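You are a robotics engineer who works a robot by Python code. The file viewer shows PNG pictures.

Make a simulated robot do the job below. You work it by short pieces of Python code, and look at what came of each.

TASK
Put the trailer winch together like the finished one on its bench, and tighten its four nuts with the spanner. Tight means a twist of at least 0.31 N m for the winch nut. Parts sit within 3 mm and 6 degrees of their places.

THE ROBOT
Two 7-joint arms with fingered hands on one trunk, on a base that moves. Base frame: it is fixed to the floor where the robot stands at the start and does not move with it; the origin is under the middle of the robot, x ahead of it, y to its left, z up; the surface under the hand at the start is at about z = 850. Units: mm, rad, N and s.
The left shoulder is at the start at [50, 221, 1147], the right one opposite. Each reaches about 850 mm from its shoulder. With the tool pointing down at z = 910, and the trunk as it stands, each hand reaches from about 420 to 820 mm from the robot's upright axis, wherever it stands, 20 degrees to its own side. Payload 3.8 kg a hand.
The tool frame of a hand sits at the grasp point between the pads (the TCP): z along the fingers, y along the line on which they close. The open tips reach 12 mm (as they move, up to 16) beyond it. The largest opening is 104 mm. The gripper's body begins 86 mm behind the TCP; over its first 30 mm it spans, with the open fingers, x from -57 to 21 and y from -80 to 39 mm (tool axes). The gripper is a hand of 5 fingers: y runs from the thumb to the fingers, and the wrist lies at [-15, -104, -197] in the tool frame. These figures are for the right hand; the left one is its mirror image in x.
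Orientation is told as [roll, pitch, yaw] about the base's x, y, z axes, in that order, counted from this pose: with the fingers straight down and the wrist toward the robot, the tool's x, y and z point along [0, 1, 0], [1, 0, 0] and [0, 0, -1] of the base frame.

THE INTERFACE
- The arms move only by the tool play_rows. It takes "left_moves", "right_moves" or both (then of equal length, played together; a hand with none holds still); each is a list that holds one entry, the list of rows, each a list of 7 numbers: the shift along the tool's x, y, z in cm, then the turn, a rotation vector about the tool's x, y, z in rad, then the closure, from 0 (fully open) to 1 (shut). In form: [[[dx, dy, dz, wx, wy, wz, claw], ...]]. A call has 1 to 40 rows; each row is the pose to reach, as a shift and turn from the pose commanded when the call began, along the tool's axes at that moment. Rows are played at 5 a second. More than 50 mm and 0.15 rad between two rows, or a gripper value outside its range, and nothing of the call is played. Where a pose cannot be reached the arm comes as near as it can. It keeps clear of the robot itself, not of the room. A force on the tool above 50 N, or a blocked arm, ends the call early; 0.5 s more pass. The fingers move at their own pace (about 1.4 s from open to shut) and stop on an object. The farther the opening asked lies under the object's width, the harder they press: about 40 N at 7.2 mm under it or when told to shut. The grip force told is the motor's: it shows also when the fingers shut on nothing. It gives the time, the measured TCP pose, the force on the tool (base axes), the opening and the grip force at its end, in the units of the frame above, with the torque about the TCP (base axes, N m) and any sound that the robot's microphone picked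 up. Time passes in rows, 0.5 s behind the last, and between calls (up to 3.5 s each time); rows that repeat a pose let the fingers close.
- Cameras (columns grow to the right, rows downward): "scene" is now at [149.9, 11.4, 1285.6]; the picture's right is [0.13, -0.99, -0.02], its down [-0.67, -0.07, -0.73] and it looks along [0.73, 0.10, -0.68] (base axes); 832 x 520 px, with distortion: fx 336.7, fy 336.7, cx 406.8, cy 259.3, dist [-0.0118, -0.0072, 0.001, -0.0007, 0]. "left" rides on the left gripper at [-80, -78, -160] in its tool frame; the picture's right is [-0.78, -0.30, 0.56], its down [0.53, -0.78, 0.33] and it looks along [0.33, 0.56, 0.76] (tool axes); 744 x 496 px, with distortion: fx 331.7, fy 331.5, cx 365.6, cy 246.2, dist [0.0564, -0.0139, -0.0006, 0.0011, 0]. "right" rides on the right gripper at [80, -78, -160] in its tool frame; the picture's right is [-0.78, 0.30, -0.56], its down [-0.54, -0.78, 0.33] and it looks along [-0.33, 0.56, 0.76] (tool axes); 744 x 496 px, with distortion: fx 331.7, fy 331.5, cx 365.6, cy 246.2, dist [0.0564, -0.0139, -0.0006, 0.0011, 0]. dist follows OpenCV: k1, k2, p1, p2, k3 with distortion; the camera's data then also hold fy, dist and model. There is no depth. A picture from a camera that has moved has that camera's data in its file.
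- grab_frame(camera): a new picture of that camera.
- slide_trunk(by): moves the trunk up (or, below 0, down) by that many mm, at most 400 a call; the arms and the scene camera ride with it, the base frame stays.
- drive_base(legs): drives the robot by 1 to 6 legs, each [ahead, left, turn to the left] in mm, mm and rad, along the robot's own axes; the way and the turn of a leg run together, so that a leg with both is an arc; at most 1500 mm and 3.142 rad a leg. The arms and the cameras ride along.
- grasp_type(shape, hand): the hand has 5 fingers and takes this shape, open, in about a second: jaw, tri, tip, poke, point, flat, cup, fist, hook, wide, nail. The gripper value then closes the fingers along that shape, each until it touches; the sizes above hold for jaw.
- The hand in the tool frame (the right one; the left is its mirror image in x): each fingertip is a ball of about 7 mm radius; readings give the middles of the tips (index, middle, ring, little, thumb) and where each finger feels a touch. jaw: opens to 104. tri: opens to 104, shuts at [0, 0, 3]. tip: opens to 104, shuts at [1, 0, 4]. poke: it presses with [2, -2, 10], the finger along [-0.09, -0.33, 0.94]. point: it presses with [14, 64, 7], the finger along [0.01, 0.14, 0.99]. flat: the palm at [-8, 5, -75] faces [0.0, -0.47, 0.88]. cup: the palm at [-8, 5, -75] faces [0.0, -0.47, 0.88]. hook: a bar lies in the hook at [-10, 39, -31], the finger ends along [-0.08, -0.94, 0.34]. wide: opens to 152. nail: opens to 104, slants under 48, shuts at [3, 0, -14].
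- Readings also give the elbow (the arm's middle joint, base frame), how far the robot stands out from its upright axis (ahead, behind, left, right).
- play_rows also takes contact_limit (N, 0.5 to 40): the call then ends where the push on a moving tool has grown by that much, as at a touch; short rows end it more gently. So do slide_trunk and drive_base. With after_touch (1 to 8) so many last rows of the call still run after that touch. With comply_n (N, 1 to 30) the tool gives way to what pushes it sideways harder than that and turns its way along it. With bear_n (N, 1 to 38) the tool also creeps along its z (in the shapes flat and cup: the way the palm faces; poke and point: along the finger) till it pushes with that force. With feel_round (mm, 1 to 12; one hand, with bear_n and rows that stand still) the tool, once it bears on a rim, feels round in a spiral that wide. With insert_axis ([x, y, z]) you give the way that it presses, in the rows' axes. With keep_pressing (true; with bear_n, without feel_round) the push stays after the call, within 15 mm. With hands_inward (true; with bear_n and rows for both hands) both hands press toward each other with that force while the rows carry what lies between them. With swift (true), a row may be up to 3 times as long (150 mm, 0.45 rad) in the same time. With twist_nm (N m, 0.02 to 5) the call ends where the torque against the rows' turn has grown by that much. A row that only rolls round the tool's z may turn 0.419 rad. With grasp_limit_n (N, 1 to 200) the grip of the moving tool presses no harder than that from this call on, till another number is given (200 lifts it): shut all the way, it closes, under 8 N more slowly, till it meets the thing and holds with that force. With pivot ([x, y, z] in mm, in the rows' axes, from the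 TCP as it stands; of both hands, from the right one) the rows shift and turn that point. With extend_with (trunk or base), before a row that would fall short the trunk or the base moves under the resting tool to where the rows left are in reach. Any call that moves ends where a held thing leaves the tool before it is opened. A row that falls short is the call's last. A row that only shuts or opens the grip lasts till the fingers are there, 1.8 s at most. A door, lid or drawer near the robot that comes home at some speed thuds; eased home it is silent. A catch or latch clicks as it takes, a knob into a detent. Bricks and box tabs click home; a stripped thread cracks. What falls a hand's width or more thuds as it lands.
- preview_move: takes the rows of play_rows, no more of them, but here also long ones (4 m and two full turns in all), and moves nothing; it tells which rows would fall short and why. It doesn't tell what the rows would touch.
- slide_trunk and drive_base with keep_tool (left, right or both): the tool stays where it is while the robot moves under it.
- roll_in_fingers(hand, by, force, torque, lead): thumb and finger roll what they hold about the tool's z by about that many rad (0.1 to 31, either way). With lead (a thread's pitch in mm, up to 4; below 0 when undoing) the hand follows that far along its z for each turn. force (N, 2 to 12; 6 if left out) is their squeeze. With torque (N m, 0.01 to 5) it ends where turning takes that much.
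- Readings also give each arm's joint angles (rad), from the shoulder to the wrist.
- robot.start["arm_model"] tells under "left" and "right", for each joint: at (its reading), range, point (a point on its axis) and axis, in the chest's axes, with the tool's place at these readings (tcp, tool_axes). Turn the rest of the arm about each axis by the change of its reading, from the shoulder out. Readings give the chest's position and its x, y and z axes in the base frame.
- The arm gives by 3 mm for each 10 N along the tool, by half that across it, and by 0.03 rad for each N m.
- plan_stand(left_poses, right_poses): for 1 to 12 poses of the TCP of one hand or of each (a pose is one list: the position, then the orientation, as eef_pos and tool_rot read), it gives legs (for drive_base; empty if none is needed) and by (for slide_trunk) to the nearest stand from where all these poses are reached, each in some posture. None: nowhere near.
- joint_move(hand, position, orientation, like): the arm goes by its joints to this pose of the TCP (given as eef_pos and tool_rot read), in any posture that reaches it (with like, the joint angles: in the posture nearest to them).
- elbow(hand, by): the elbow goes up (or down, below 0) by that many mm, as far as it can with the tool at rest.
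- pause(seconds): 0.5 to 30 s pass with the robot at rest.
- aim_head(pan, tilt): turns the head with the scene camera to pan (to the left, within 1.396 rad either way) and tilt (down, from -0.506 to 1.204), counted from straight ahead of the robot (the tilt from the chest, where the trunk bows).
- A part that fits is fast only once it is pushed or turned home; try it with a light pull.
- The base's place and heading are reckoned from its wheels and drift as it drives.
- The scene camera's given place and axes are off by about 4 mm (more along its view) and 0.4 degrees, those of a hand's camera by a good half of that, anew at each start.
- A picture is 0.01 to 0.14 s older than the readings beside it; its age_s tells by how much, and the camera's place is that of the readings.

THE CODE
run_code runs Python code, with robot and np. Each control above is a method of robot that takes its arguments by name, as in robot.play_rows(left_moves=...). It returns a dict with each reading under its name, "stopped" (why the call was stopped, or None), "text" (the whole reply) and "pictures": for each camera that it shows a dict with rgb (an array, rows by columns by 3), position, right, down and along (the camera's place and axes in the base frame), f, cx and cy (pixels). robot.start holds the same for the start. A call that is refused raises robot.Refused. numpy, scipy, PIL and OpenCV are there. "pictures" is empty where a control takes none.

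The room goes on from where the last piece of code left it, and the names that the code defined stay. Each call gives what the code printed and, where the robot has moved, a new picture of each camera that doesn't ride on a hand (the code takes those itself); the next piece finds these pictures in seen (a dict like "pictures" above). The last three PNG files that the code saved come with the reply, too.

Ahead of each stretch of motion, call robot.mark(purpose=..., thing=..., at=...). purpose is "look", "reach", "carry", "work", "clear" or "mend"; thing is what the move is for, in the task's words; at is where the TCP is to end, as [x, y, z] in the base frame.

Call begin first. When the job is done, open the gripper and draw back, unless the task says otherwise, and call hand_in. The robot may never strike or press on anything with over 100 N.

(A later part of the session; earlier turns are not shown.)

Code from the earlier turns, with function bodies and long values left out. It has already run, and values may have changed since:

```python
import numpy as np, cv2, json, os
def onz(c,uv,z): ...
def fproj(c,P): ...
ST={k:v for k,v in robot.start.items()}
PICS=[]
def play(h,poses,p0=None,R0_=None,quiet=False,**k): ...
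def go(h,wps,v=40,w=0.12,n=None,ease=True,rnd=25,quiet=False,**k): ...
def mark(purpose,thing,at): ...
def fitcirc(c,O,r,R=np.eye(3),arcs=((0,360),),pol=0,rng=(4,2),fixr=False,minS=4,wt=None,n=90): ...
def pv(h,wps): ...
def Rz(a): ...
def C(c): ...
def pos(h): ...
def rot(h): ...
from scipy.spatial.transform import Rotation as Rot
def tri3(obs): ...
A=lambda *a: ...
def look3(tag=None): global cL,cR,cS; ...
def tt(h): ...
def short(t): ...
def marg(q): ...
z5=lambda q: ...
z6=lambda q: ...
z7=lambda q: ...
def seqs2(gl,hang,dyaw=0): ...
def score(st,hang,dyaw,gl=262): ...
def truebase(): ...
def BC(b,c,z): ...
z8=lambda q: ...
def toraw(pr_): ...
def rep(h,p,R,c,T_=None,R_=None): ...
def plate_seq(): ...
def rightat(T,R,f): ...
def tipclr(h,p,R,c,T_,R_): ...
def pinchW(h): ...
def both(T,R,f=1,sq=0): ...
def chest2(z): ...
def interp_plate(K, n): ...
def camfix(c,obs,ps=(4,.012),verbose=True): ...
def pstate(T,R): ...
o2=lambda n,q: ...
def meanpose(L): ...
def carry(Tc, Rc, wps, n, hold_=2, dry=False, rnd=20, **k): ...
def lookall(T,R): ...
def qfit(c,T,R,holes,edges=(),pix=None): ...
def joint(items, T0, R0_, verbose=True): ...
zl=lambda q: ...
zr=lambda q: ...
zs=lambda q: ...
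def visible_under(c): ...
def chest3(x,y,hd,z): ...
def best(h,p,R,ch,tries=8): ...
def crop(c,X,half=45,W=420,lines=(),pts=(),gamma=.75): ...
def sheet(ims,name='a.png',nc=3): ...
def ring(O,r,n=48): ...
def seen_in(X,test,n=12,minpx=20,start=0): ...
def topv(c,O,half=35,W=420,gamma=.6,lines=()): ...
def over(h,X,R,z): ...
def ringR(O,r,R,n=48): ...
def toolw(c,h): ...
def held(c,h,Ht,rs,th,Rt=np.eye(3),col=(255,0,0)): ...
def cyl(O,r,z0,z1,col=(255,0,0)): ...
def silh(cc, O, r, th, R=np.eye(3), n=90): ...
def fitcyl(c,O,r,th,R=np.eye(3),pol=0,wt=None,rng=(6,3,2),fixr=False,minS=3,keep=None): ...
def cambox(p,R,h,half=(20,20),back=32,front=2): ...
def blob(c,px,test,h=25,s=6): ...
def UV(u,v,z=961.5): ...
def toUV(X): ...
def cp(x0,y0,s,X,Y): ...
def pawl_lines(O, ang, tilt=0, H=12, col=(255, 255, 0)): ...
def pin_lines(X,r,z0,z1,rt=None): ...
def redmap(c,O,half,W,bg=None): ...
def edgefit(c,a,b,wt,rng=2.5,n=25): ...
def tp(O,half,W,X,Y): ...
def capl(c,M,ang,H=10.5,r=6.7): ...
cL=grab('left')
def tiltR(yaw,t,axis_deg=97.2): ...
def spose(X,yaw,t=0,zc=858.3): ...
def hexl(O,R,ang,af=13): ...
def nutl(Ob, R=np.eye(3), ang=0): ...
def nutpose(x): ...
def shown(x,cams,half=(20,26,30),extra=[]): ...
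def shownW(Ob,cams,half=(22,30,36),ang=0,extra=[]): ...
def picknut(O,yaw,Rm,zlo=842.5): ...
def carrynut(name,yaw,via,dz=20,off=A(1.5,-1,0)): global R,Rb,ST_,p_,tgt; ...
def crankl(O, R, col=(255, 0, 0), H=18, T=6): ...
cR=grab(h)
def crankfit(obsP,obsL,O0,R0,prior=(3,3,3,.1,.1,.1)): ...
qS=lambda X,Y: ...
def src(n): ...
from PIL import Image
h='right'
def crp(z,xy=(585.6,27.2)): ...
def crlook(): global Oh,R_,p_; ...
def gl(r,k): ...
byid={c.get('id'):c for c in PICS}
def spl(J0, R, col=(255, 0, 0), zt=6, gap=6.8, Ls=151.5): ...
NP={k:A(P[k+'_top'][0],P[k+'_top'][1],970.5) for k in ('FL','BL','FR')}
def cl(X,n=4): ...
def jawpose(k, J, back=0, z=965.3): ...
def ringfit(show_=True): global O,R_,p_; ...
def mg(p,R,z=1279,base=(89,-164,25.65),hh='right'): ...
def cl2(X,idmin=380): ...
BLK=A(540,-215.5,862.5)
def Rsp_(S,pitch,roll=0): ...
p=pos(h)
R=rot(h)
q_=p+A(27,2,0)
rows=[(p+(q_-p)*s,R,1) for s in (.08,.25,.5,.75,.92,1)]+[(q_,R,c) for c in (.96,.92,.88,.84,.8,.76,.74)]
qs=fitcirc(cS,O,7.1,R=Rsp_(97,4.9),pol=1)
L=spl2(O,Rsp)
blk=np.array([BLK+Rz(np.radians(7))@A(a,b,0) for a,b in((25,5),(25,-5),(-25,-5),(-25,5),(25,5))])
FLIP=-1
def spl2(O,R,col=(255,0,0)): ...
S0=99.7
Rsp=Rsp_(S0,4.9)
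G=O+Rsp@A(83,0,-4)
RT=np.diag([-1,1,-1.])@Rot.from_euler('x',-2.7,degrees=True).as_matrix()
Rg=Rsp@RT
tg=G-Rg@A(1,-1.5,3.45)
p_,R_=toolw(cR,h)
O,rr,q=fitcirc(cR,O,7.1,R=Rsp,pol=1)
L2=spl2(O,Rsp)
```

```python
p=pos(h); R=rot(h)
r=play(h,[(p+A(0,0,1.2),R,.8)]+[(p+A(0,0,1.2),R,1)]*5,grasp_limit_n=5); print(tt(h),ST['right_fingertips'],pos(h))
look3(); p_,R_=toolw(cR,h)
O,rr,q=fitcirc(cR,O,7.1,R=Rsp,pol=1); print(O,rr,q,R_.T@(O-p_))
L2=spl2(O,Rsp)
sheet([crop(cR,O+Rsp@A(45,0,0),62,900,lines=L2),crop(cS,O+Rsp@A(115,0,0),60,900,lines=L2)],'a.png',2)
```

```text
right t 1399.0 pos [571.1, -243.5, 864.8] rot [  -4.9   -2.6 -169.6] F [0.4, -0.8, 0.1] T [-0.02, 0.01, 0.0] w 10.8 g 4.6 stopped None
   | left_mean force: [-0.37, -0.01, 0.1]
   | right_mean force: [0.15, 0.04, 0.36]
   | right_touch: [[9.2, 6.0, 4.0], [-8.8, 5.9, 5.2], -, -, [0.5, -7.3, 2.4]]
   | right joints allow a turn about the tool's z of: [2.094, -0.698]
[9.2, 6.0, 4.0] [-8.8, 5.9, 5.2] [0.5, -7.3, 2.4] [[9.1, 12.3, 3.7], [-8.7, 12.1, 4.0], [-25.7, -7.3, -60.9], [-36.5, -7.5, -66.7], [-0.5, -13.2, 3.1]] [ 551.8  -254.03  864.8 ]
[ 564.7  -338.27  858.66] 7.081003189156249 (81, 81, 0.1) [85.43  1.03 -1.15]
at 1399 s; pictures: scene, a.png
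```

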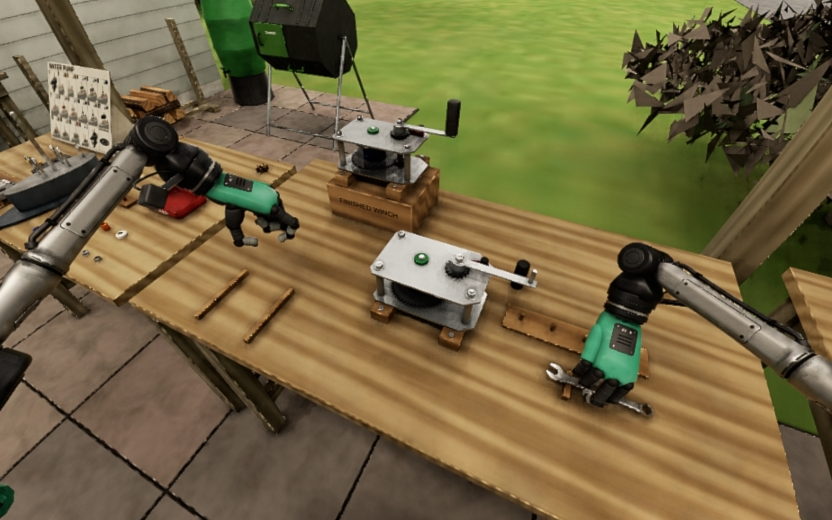

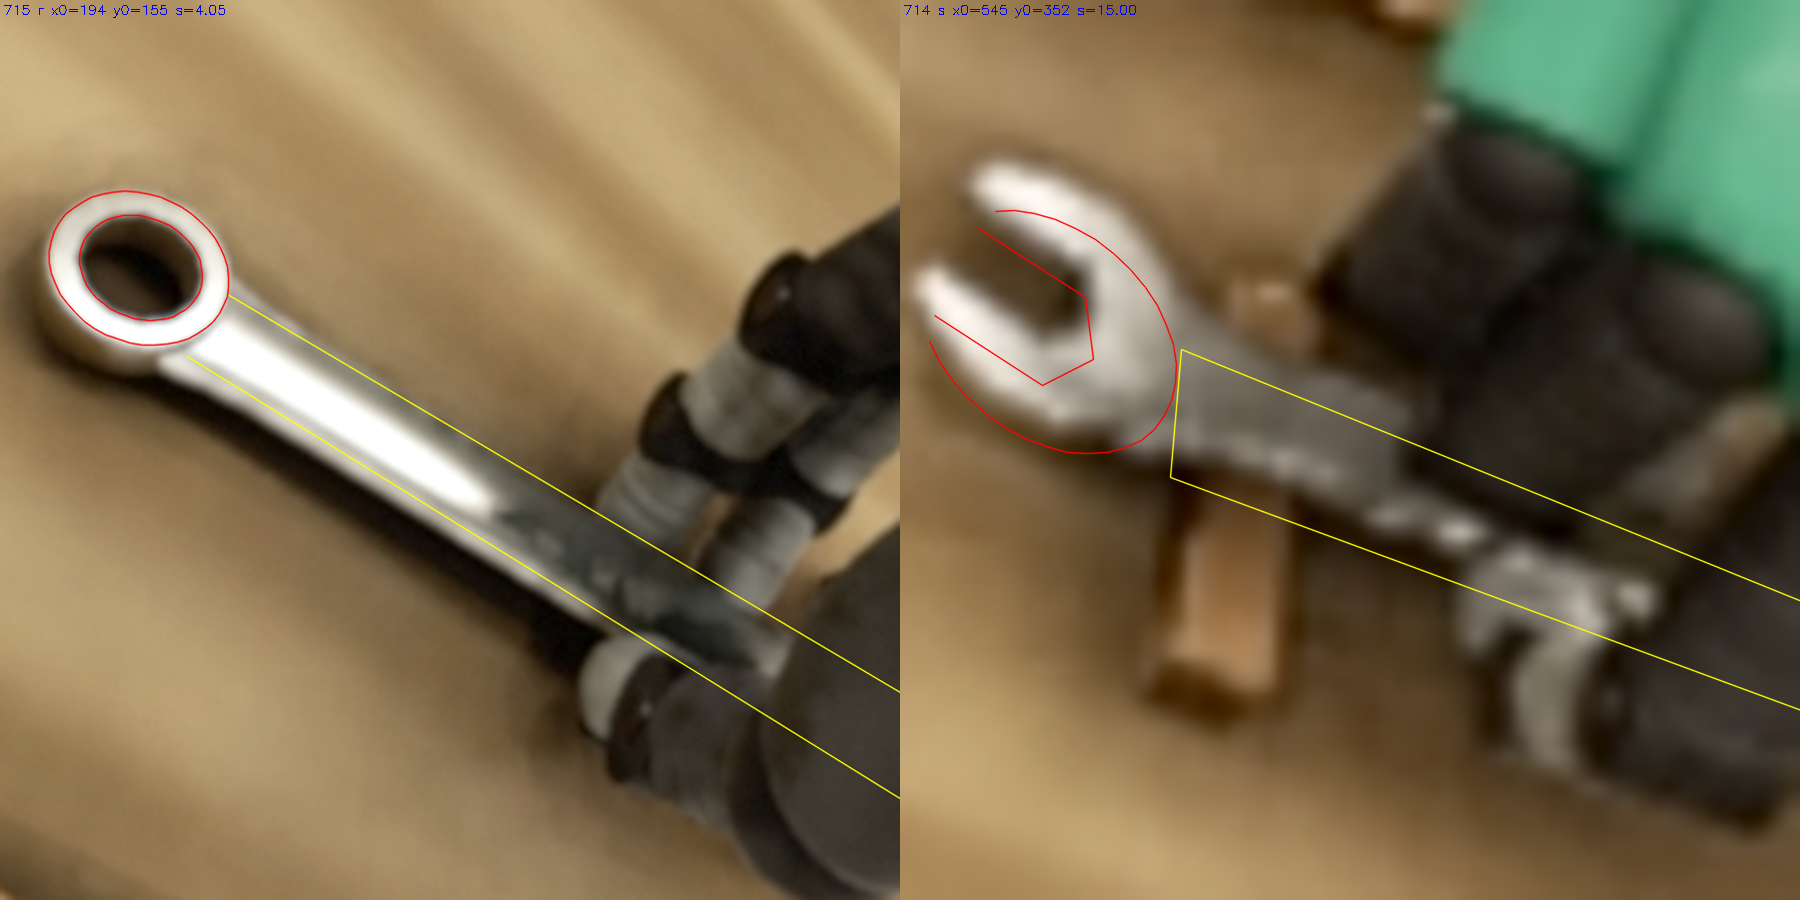

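```python
p=pos(h); R=rot(h)
Rlev=Rsp_(95,0)@RT
mark('carry','spanner',p+A(0,0,30))
r=go(h,[(p+A(0,0,14),R,1),(p+A(-4,4,32),Rlev,1)],v=9,w=.05); print(tt(h),ST['right_fingertips'],pos(h))
def spfit(show_=True,guess=A(85.4,1,-1.2)):
    global p_,R_,O,Rsp
    look3(); p_,R_=toolw(cR,h); Rsp=R_@RT.T
    O,rr,q=fitcirc(cR,p_+R_@guess,7.1,R=Rsp,pol=1,rng=(8,4,2)); print('ring',R_.T@(O-p_),round(rr,2),q)
    L2=spl2(O,Rsp)
    if show_: sheet([crop(cR,O+Rsp@A(45,0,0),62,900,lines=L2),crop(cS,O+Rsp@A(78,0,0),100,900,lines=L2)],'a.png',2)
spfit()
```

```text
right t 1400.5 pos [568.4, -240.0, 896.2] rot [   0.    -2.8 -173.5] F [0.0, -1.0, -0.8] T [0.01, 0.0, -0.02] w 10.1 g 5.5 stopped None
   | right_touch: [[8.6, 6.3, 4.3], [-8.6, 6.6, 3.8], -, -, [-0.1, -7.7, 3.1]]
   | right joints allow a turn about the tool's z of: [2.094, -1.047]
[8.6, 6.3, 4.3] [-8.6, 6.6, 3.8] [-0.1, -7.7, 3.1] [[9.1, 12.3, 3.7], [-8.7, 12.1, 4.0], [-24.9, -6.0, -64.1], [-37.0, -6.4, -68.7], [-0.5, -13.2, 3.1]] [ 549.15 -250.5   896.2 ]
ring [84.63  0.91 -1.2 ] 7.16 (90, 90, 0.15)
at 1401 s; pictures: scene, a.png
```

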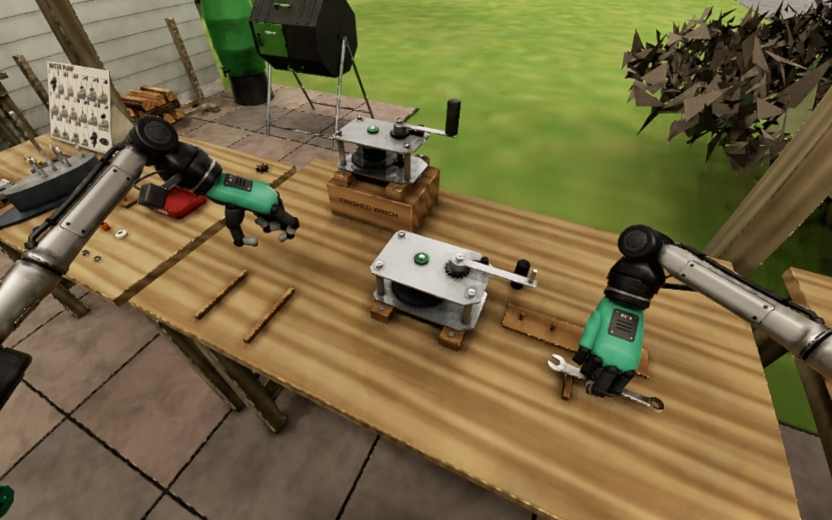

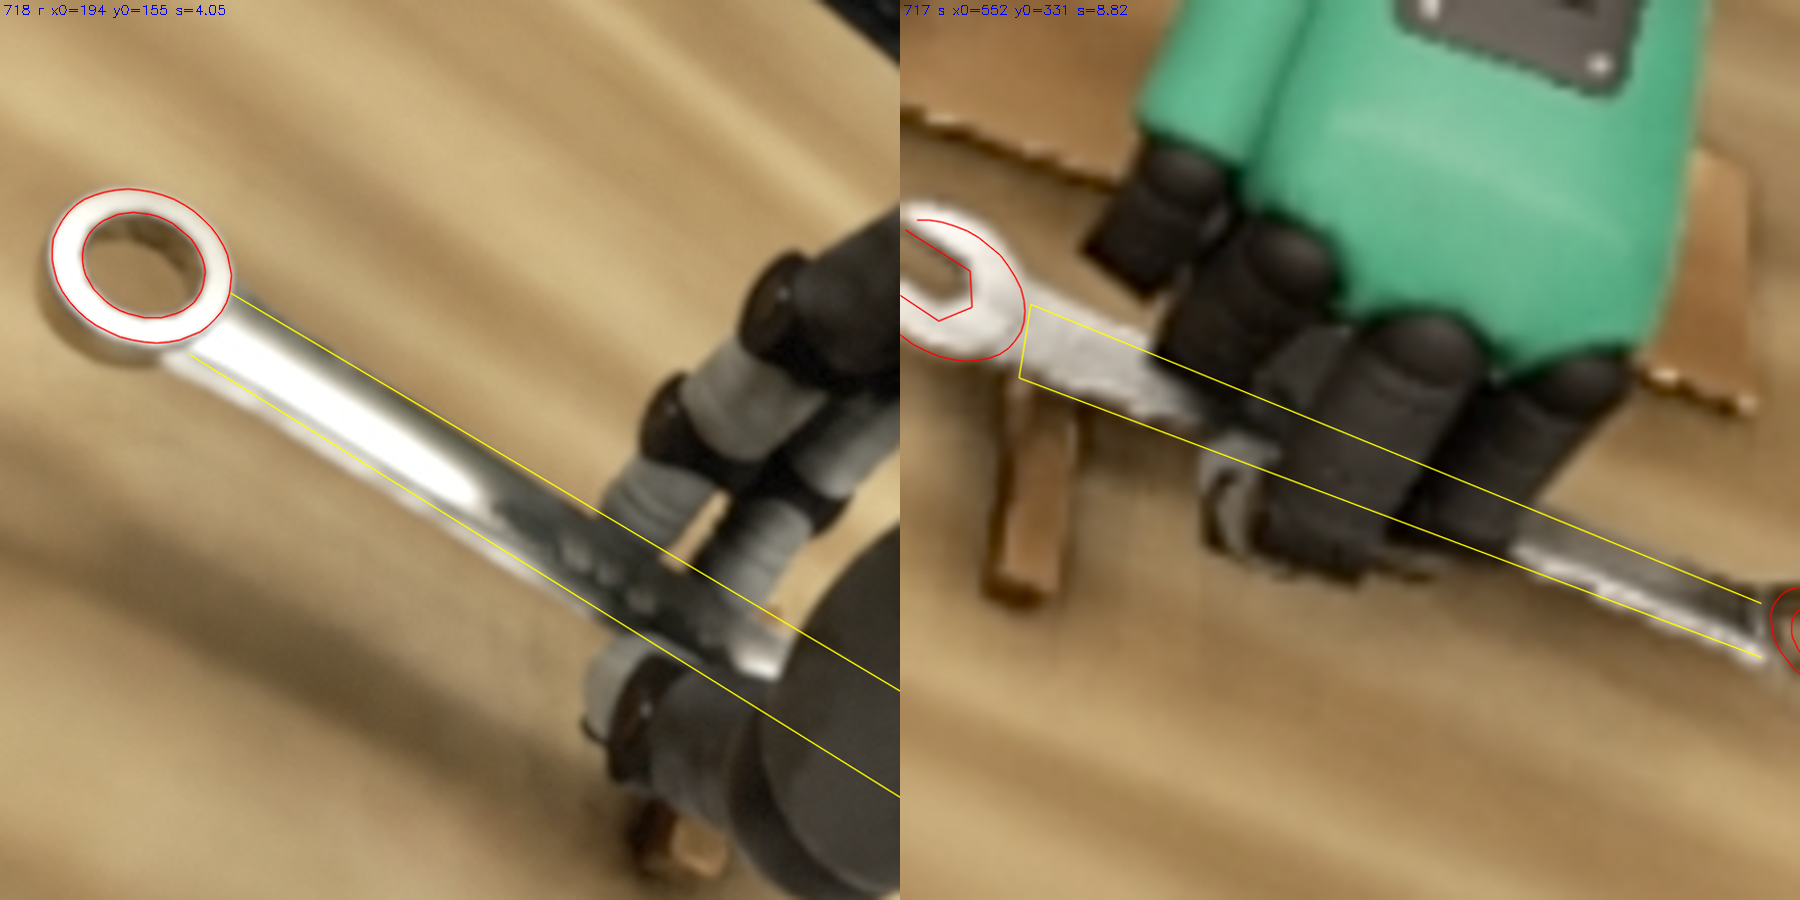

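```python
RT2=Rz(np.radians(1.3))@RT
JT=A(-69.4,-4.6,3.0)
def jawpose(k,J,back=0,dz=0,side=0):
    Rh=Rz(np.radians(J+15.5))@RT2; e=A(np.cos(np.radians(J)),np.sin(np.radians(J)),0)
    X=NP[k]+A(0,0,-3+dz)-back*e+side*A(-e[1],e[0],0)
    return X-Rh@JT,Rh
def jawlines(c):
    p_,R_=toolw(c,h); Rs=R_@RT2.T; Jw=p_+R_@JT
    return spl2(Jw-Rs@A(152.8,-2.8,-4),Rs),Jw
tg,Rh=jawpose('FR',47.5,back=21)
t=short(pv(h,[(A(515,-175,968),Rsp_(78,0)@RT2),(tg,Rh),jawpose('FR',47.5),jawpose('FR',0)])); print(t,tg)
if 'every row' in t:
    mark('carry','spanner',jawpose('FR',47.5)[0])
    r=go(h,[(A(520,-185,966),Rsp_(80,0)@RT2,1),(tg+A(-3,-8,5),Rh,1),(tg,Rh,1)],v=20,w=.08,rnd=16); print(tt(h),pos(h)-tg)
    spfit(False); L,Jw=jawlines(cS); NL=nutl(NP['FR']-A(0,0,9),ang=47.5+30)
    sheet([crop(cS,Jw+A(7,7,0),40,620,lines=L+NL),crop(cS,Jw+A(7,7,0),40,620),crop(cR,O+Rsp@A(45,0,0),62,620,lines=jawlines(cR)[0])],'a.png',3)
    Image.fromarray(cR['rgb']).resize((1488,992),Image.LANCZOS).save('b.png')
```

```text
every row is in reach [501.   -93.15 970.71]
right t 1403.3 pos [517.8, -82.4, 971.1] rot [  0.2  -2.9 154.8] F [0.7, 0.7, -0.6] T [0.01, -0.01, -0.03] w 10.4 g 5.1 stopped None
   | right_touch: [[8.9, 5.7, 4.4], [-8.9, 5.9, 4.3], -, -, [0.4, -7.5, 3.2]]
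   | right joints allow a turn about the tool's z of: [3.84, -1.92]
[8.9, 5.7, 4.4] [-8.9, 5.9, 4.3] [0.4, -7.5, 3.2] [-0.2   0.95  0.39]
ring [85.29  0.98 -1.2 ] 7.15 (90, 90, 0.14)
at 1403 s; pictures: scene, a.png, b.png
```

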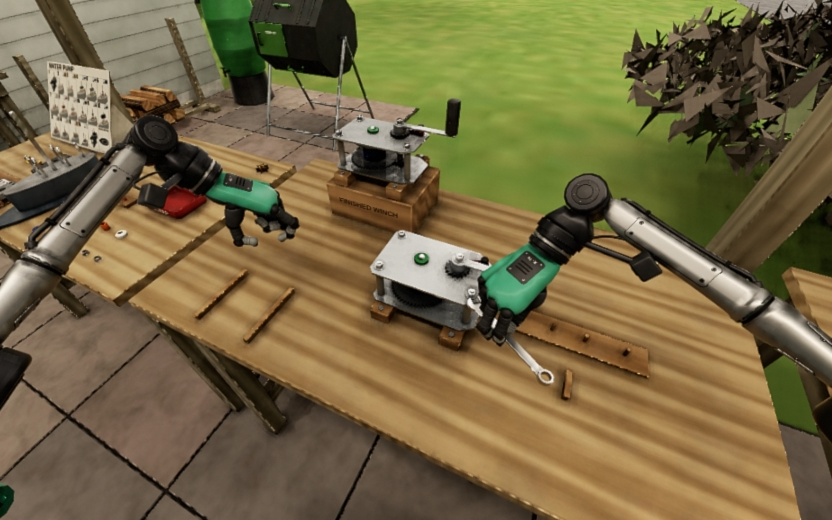

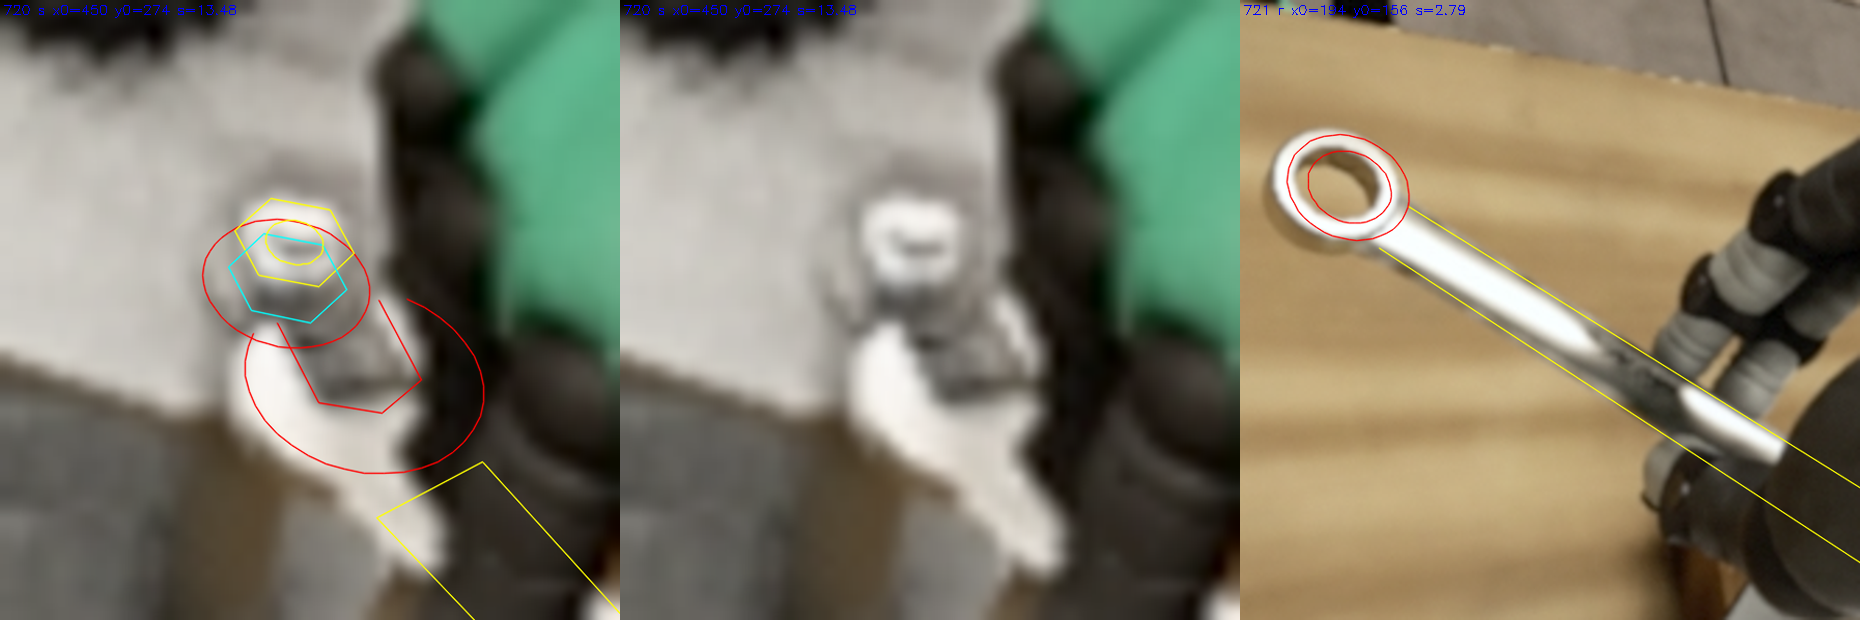

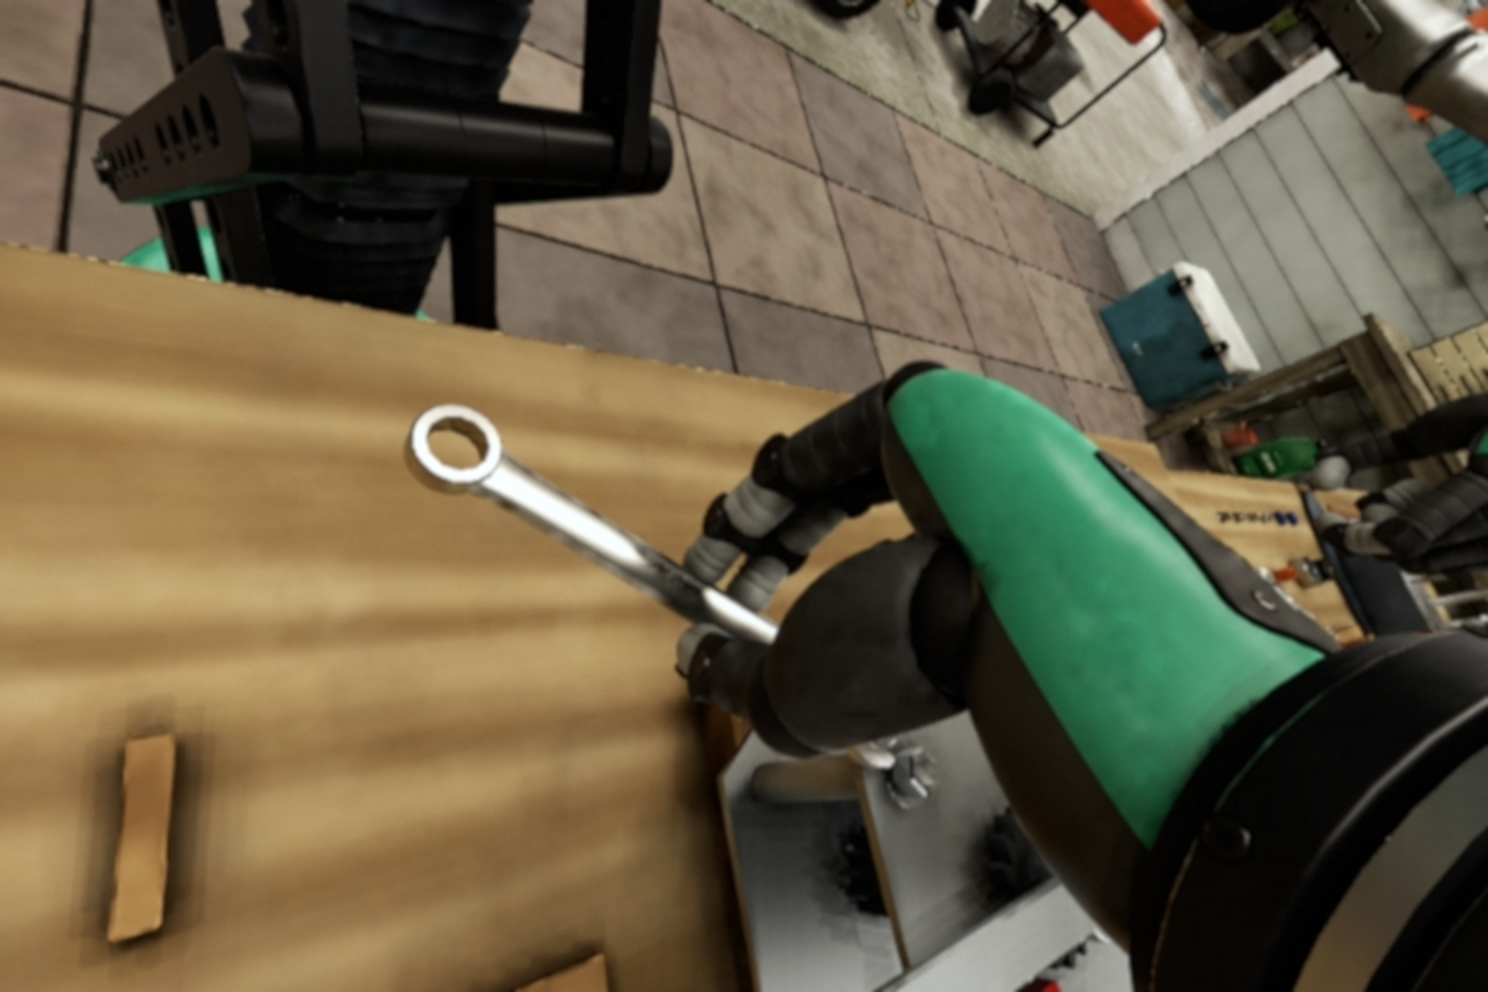

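```python
L,Jw=jawlines(cR); print(Jw)
sheet([crop(cR,Jw+A(10,5,0),24,900,lines=L+NL),crop(cR,Jw+A(10,5,0),24,900)],'a.png',2)
```

```text
[535.27 -31.8  967.6 ]
at 1403 s; pictures: a.png
```

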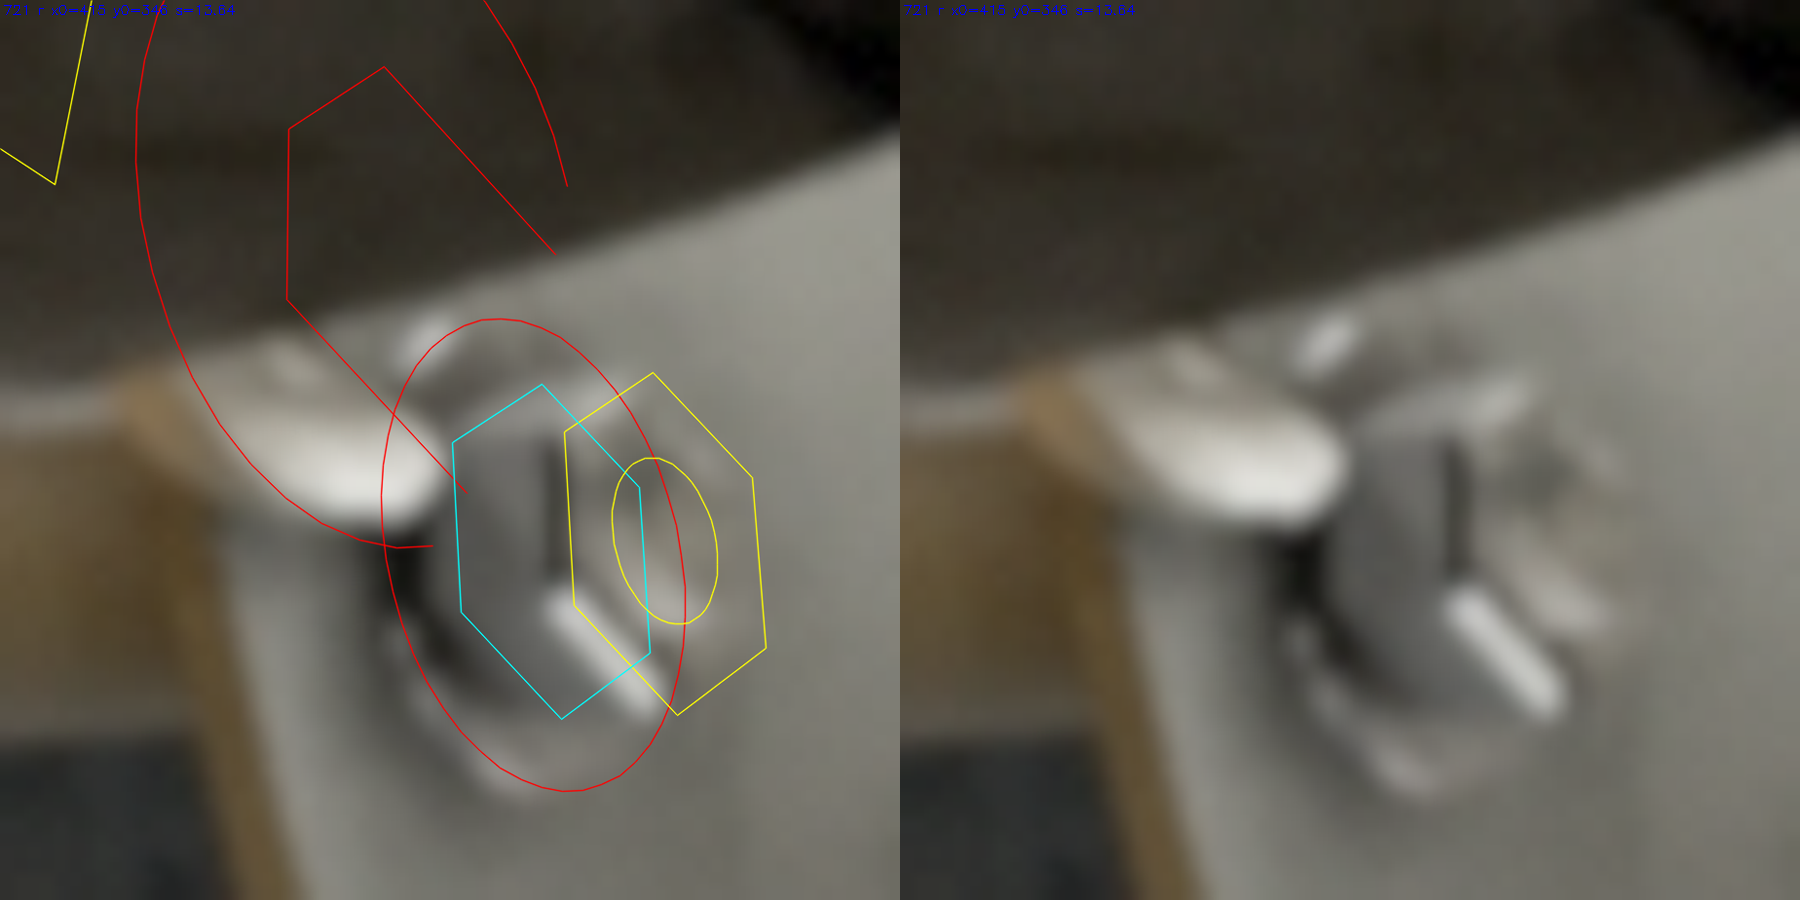

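```python
JT=JT+A(0,.6,-.7)
def jlook(k,J):
    global L,Jw,NL
    spfit(False); L,Jw=jawlines(cR); NL=nutl(NP[k]-A(0,0,9),ang=J+30); e=A(np.cos(np.radians(J)),np.sin(np.radians(J)),0); d=Jw-NP[k]
    print('jaw along/left/up',round(d@e,1),round(d@A(-e[1],e[0],0),1),round(d[2]+3,1))
    X=NP[k]-A(0,0,3)-4*e
    sheet([crop(cR,X,24,620,lines=L+NL),crop(cS,X,32,620,lines=L+NL),crop(cL,X,32,620,lines=L+NL),crop(cR,X,24,620),crop(cS,X,32,620),crop(cL,X,32,620)],'a.png',3)
mark('work','nut',jawpose('FR',47.5)[0])
r=go(h,[(*jawpose('FR',47.5,back=16),1),(*jawpose('FR',47.5,back=-.5),1)],v=2.5,ease=False,rnd=2,contact_limit=2.2); print(tt(h))
jlook('FR',47.5)
```

```text
right t 1405.1 pos [527.0, -77.1, 971.8] rot [ -0.2  -2.5 155.3] F [-0.1, -1.8, -1.5] T [0.0, 0.0, -0.02] w 10.4 g 5.4 stopped stopped in row 7 (right hand): the force on the tool changed by as much as was asked; the commanded pose now lies on the row's line, as far along as the tool got
   | right_touch: [[8.2, 6.8, 3.6], [-8.8, 5.4, 3.2], -, -, [0.2, -7.1, 3.6]]
   | right joints allow a turn about the tool's z of: [4.014, -1.745]
   | stopped in row 7 (right hand): the force on the tool changed by as much as was asked; the commanded pose now lies on the row's line, as far along as the tool got
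[8.2, 6.8, 3.6] [-8.8, 5.4, 3.2] [0.2, -7.1, 3.6]
ring [84.98  0.22 -1.24] 7.05 (90, 90, 0.16)
jaw along/left/up -10.6 -1.8 2.0
at 1405 s; pictures: scene, a.png
```

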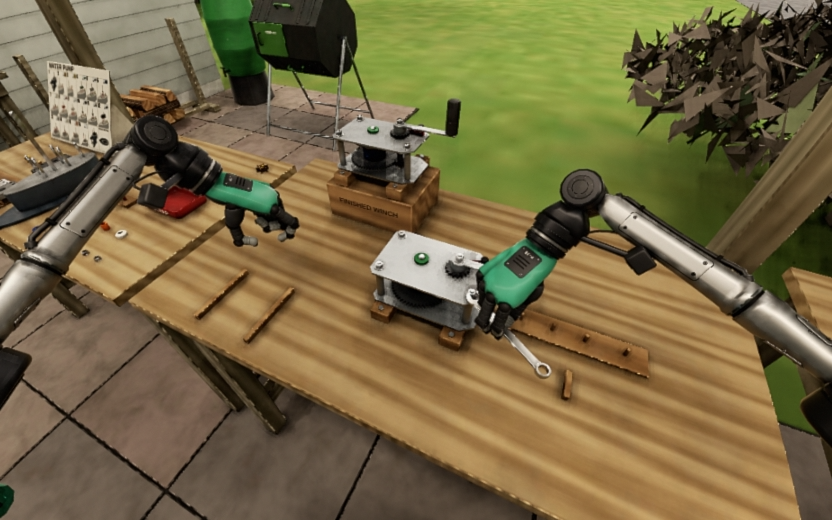

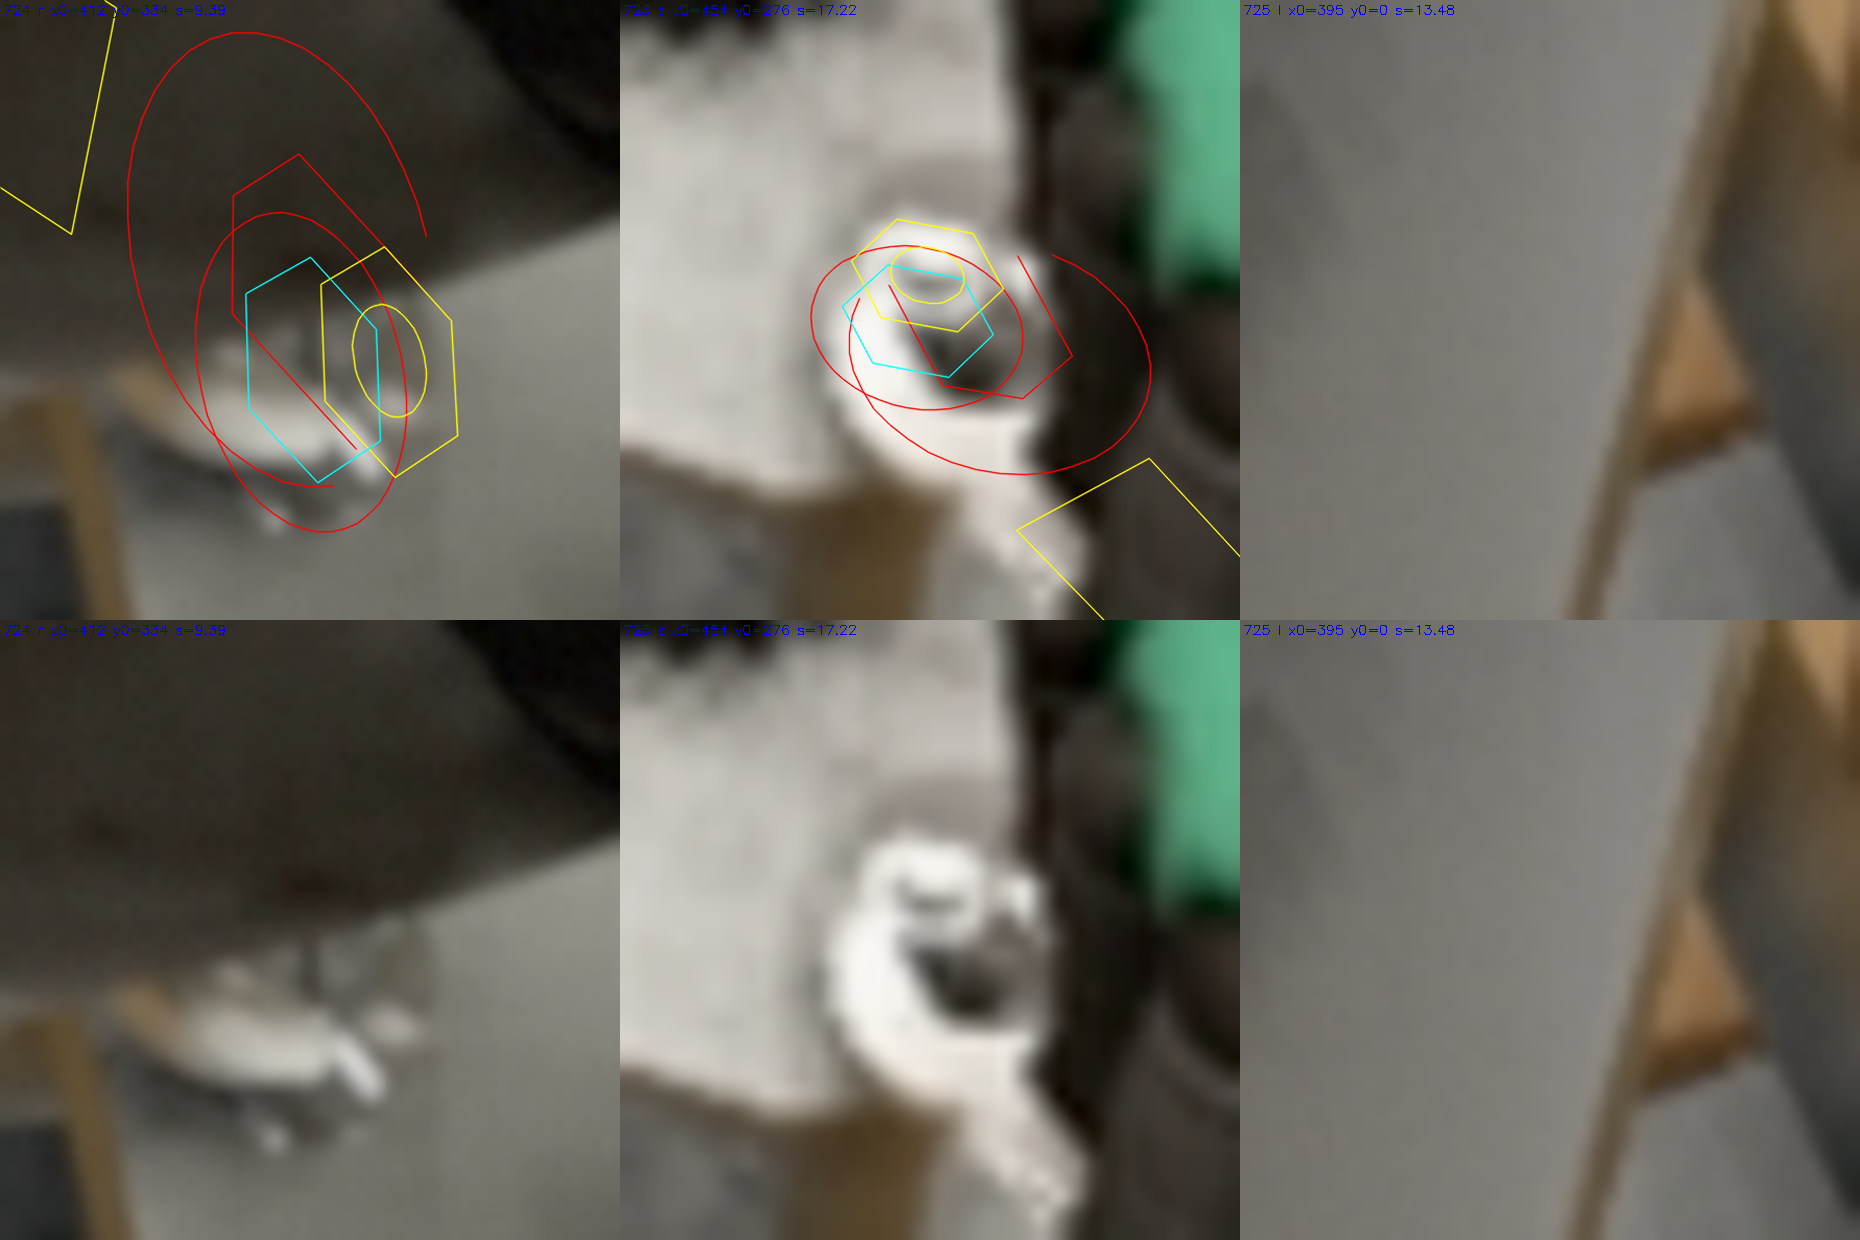

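```python
r=go(h,[(*jawpose('FR',47.5,back=11.5,side=-.2),1),(*jawpose('FR',47.5,back=-.5,side=-.2),1)],v=2,ease=False,rnd=1,contact_limit=2.6); print(tt(h))
jlook('FR',47.5)
```

```text
right t 1406.6 pos [525.0, -74.4, 968.8] rot [ -0.2  -2.5 155.3] F [-0.7, -0.6, -1.2] T [0.0, -0.03, -0.02] w 10.5 g 4.9 stopped stopped in row 5 (right hand): the force on the tool changed by as much as was asked; the commanded pose now lies on the row's line, as far along as the tool got
   | right_touch: [[8.0, 6.7, 3.0], [-8.4, 6.0, 3.9], -, -, [-0.2, -8.3, 3.0]]
   | right joints allow a turn about the tool's z of: [4.014, -1.745]
   | stopped in row 5 (right hand): the force on the tool changed by as much as was asked; the commanded pose now lies on the row's line, as far along as the tool got
[8.0, 6.7, 3.0] [-8.4, 6.0, 3.9] [-0.2, -8.3, 3.0]
ring [85.74  0.2  -1.24] 6.96 (90, 87, 0.14)
jaw along/left/up -9.9 1.4 -1.0
at 1407 s; pictures: scene, a.png
```

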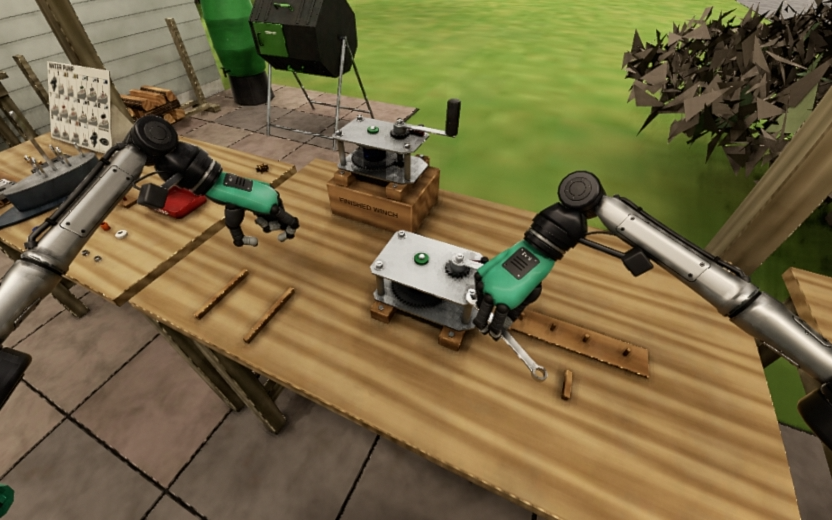

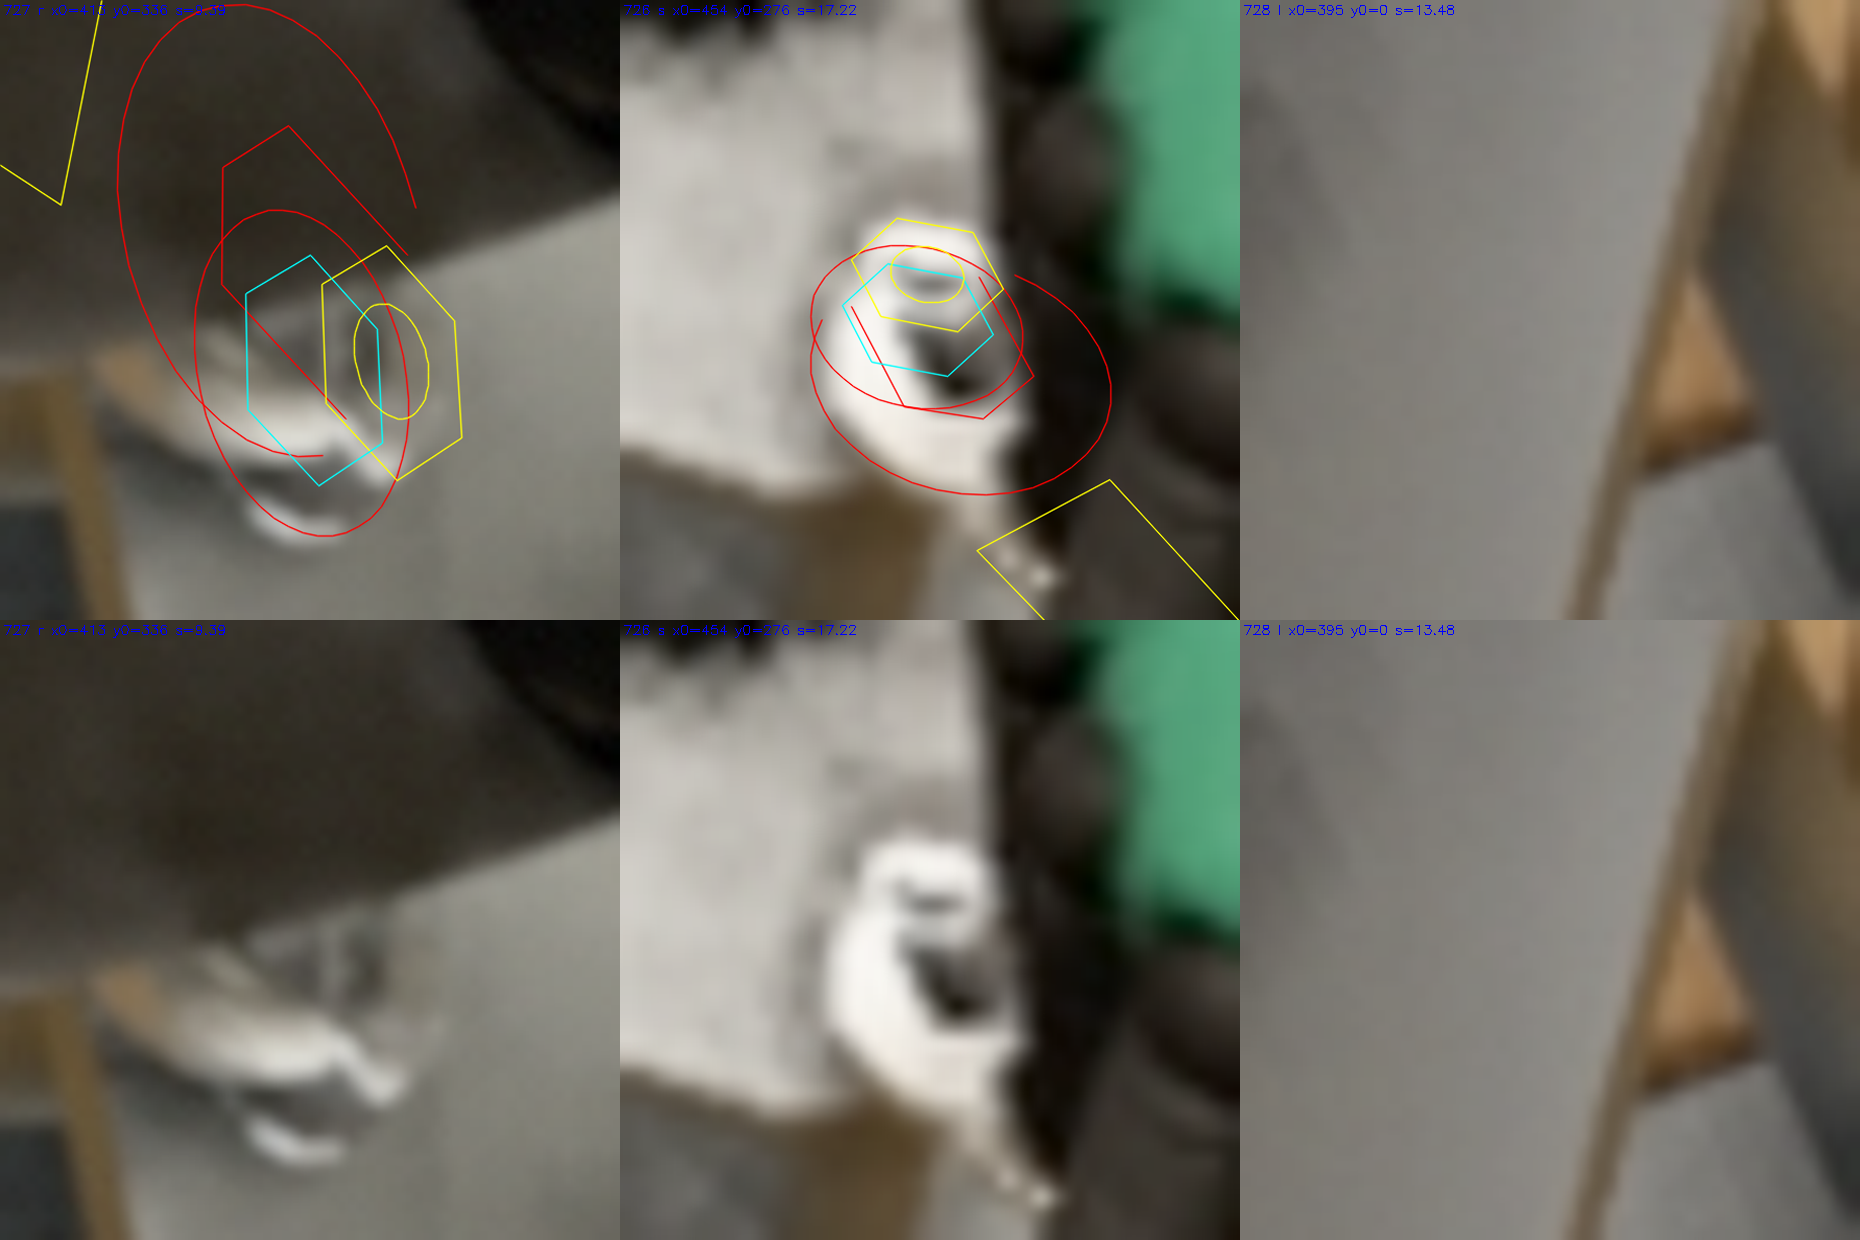

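```python
c721=byid_=[c for c in PICS if c.get('id')==721][0]; c720=[c for c in PICS if c.get('id')==720][0]; c714=[c for c in PICS if c.get('id')==714][0]; c717=[c for c in PICS if c.get('id')==717][0]
X=A(541,-25,970.5)
L1,J1=jawlines(c721); L7,J7=jawlines(c717)
sheet([topv(c721,X,22,620,lines=L1[:2]+NL[1:2]),topv(c720,X,22,620,lines=L1[:2]+NL[1:2]),topv(c717,J7+A(0,0,3),22,620,lines=L7[:2]),topv(c721,X,22,620),topv(c720,X,22,620),topv(byid[596],A(490.9,73.4,856),22,620,lines=spl(A(490.9,73.4,850),Rz(np.radians(8.3)))[:1])],'a.png',3)
```

```text
at 1407 s; pictures: a.png
```

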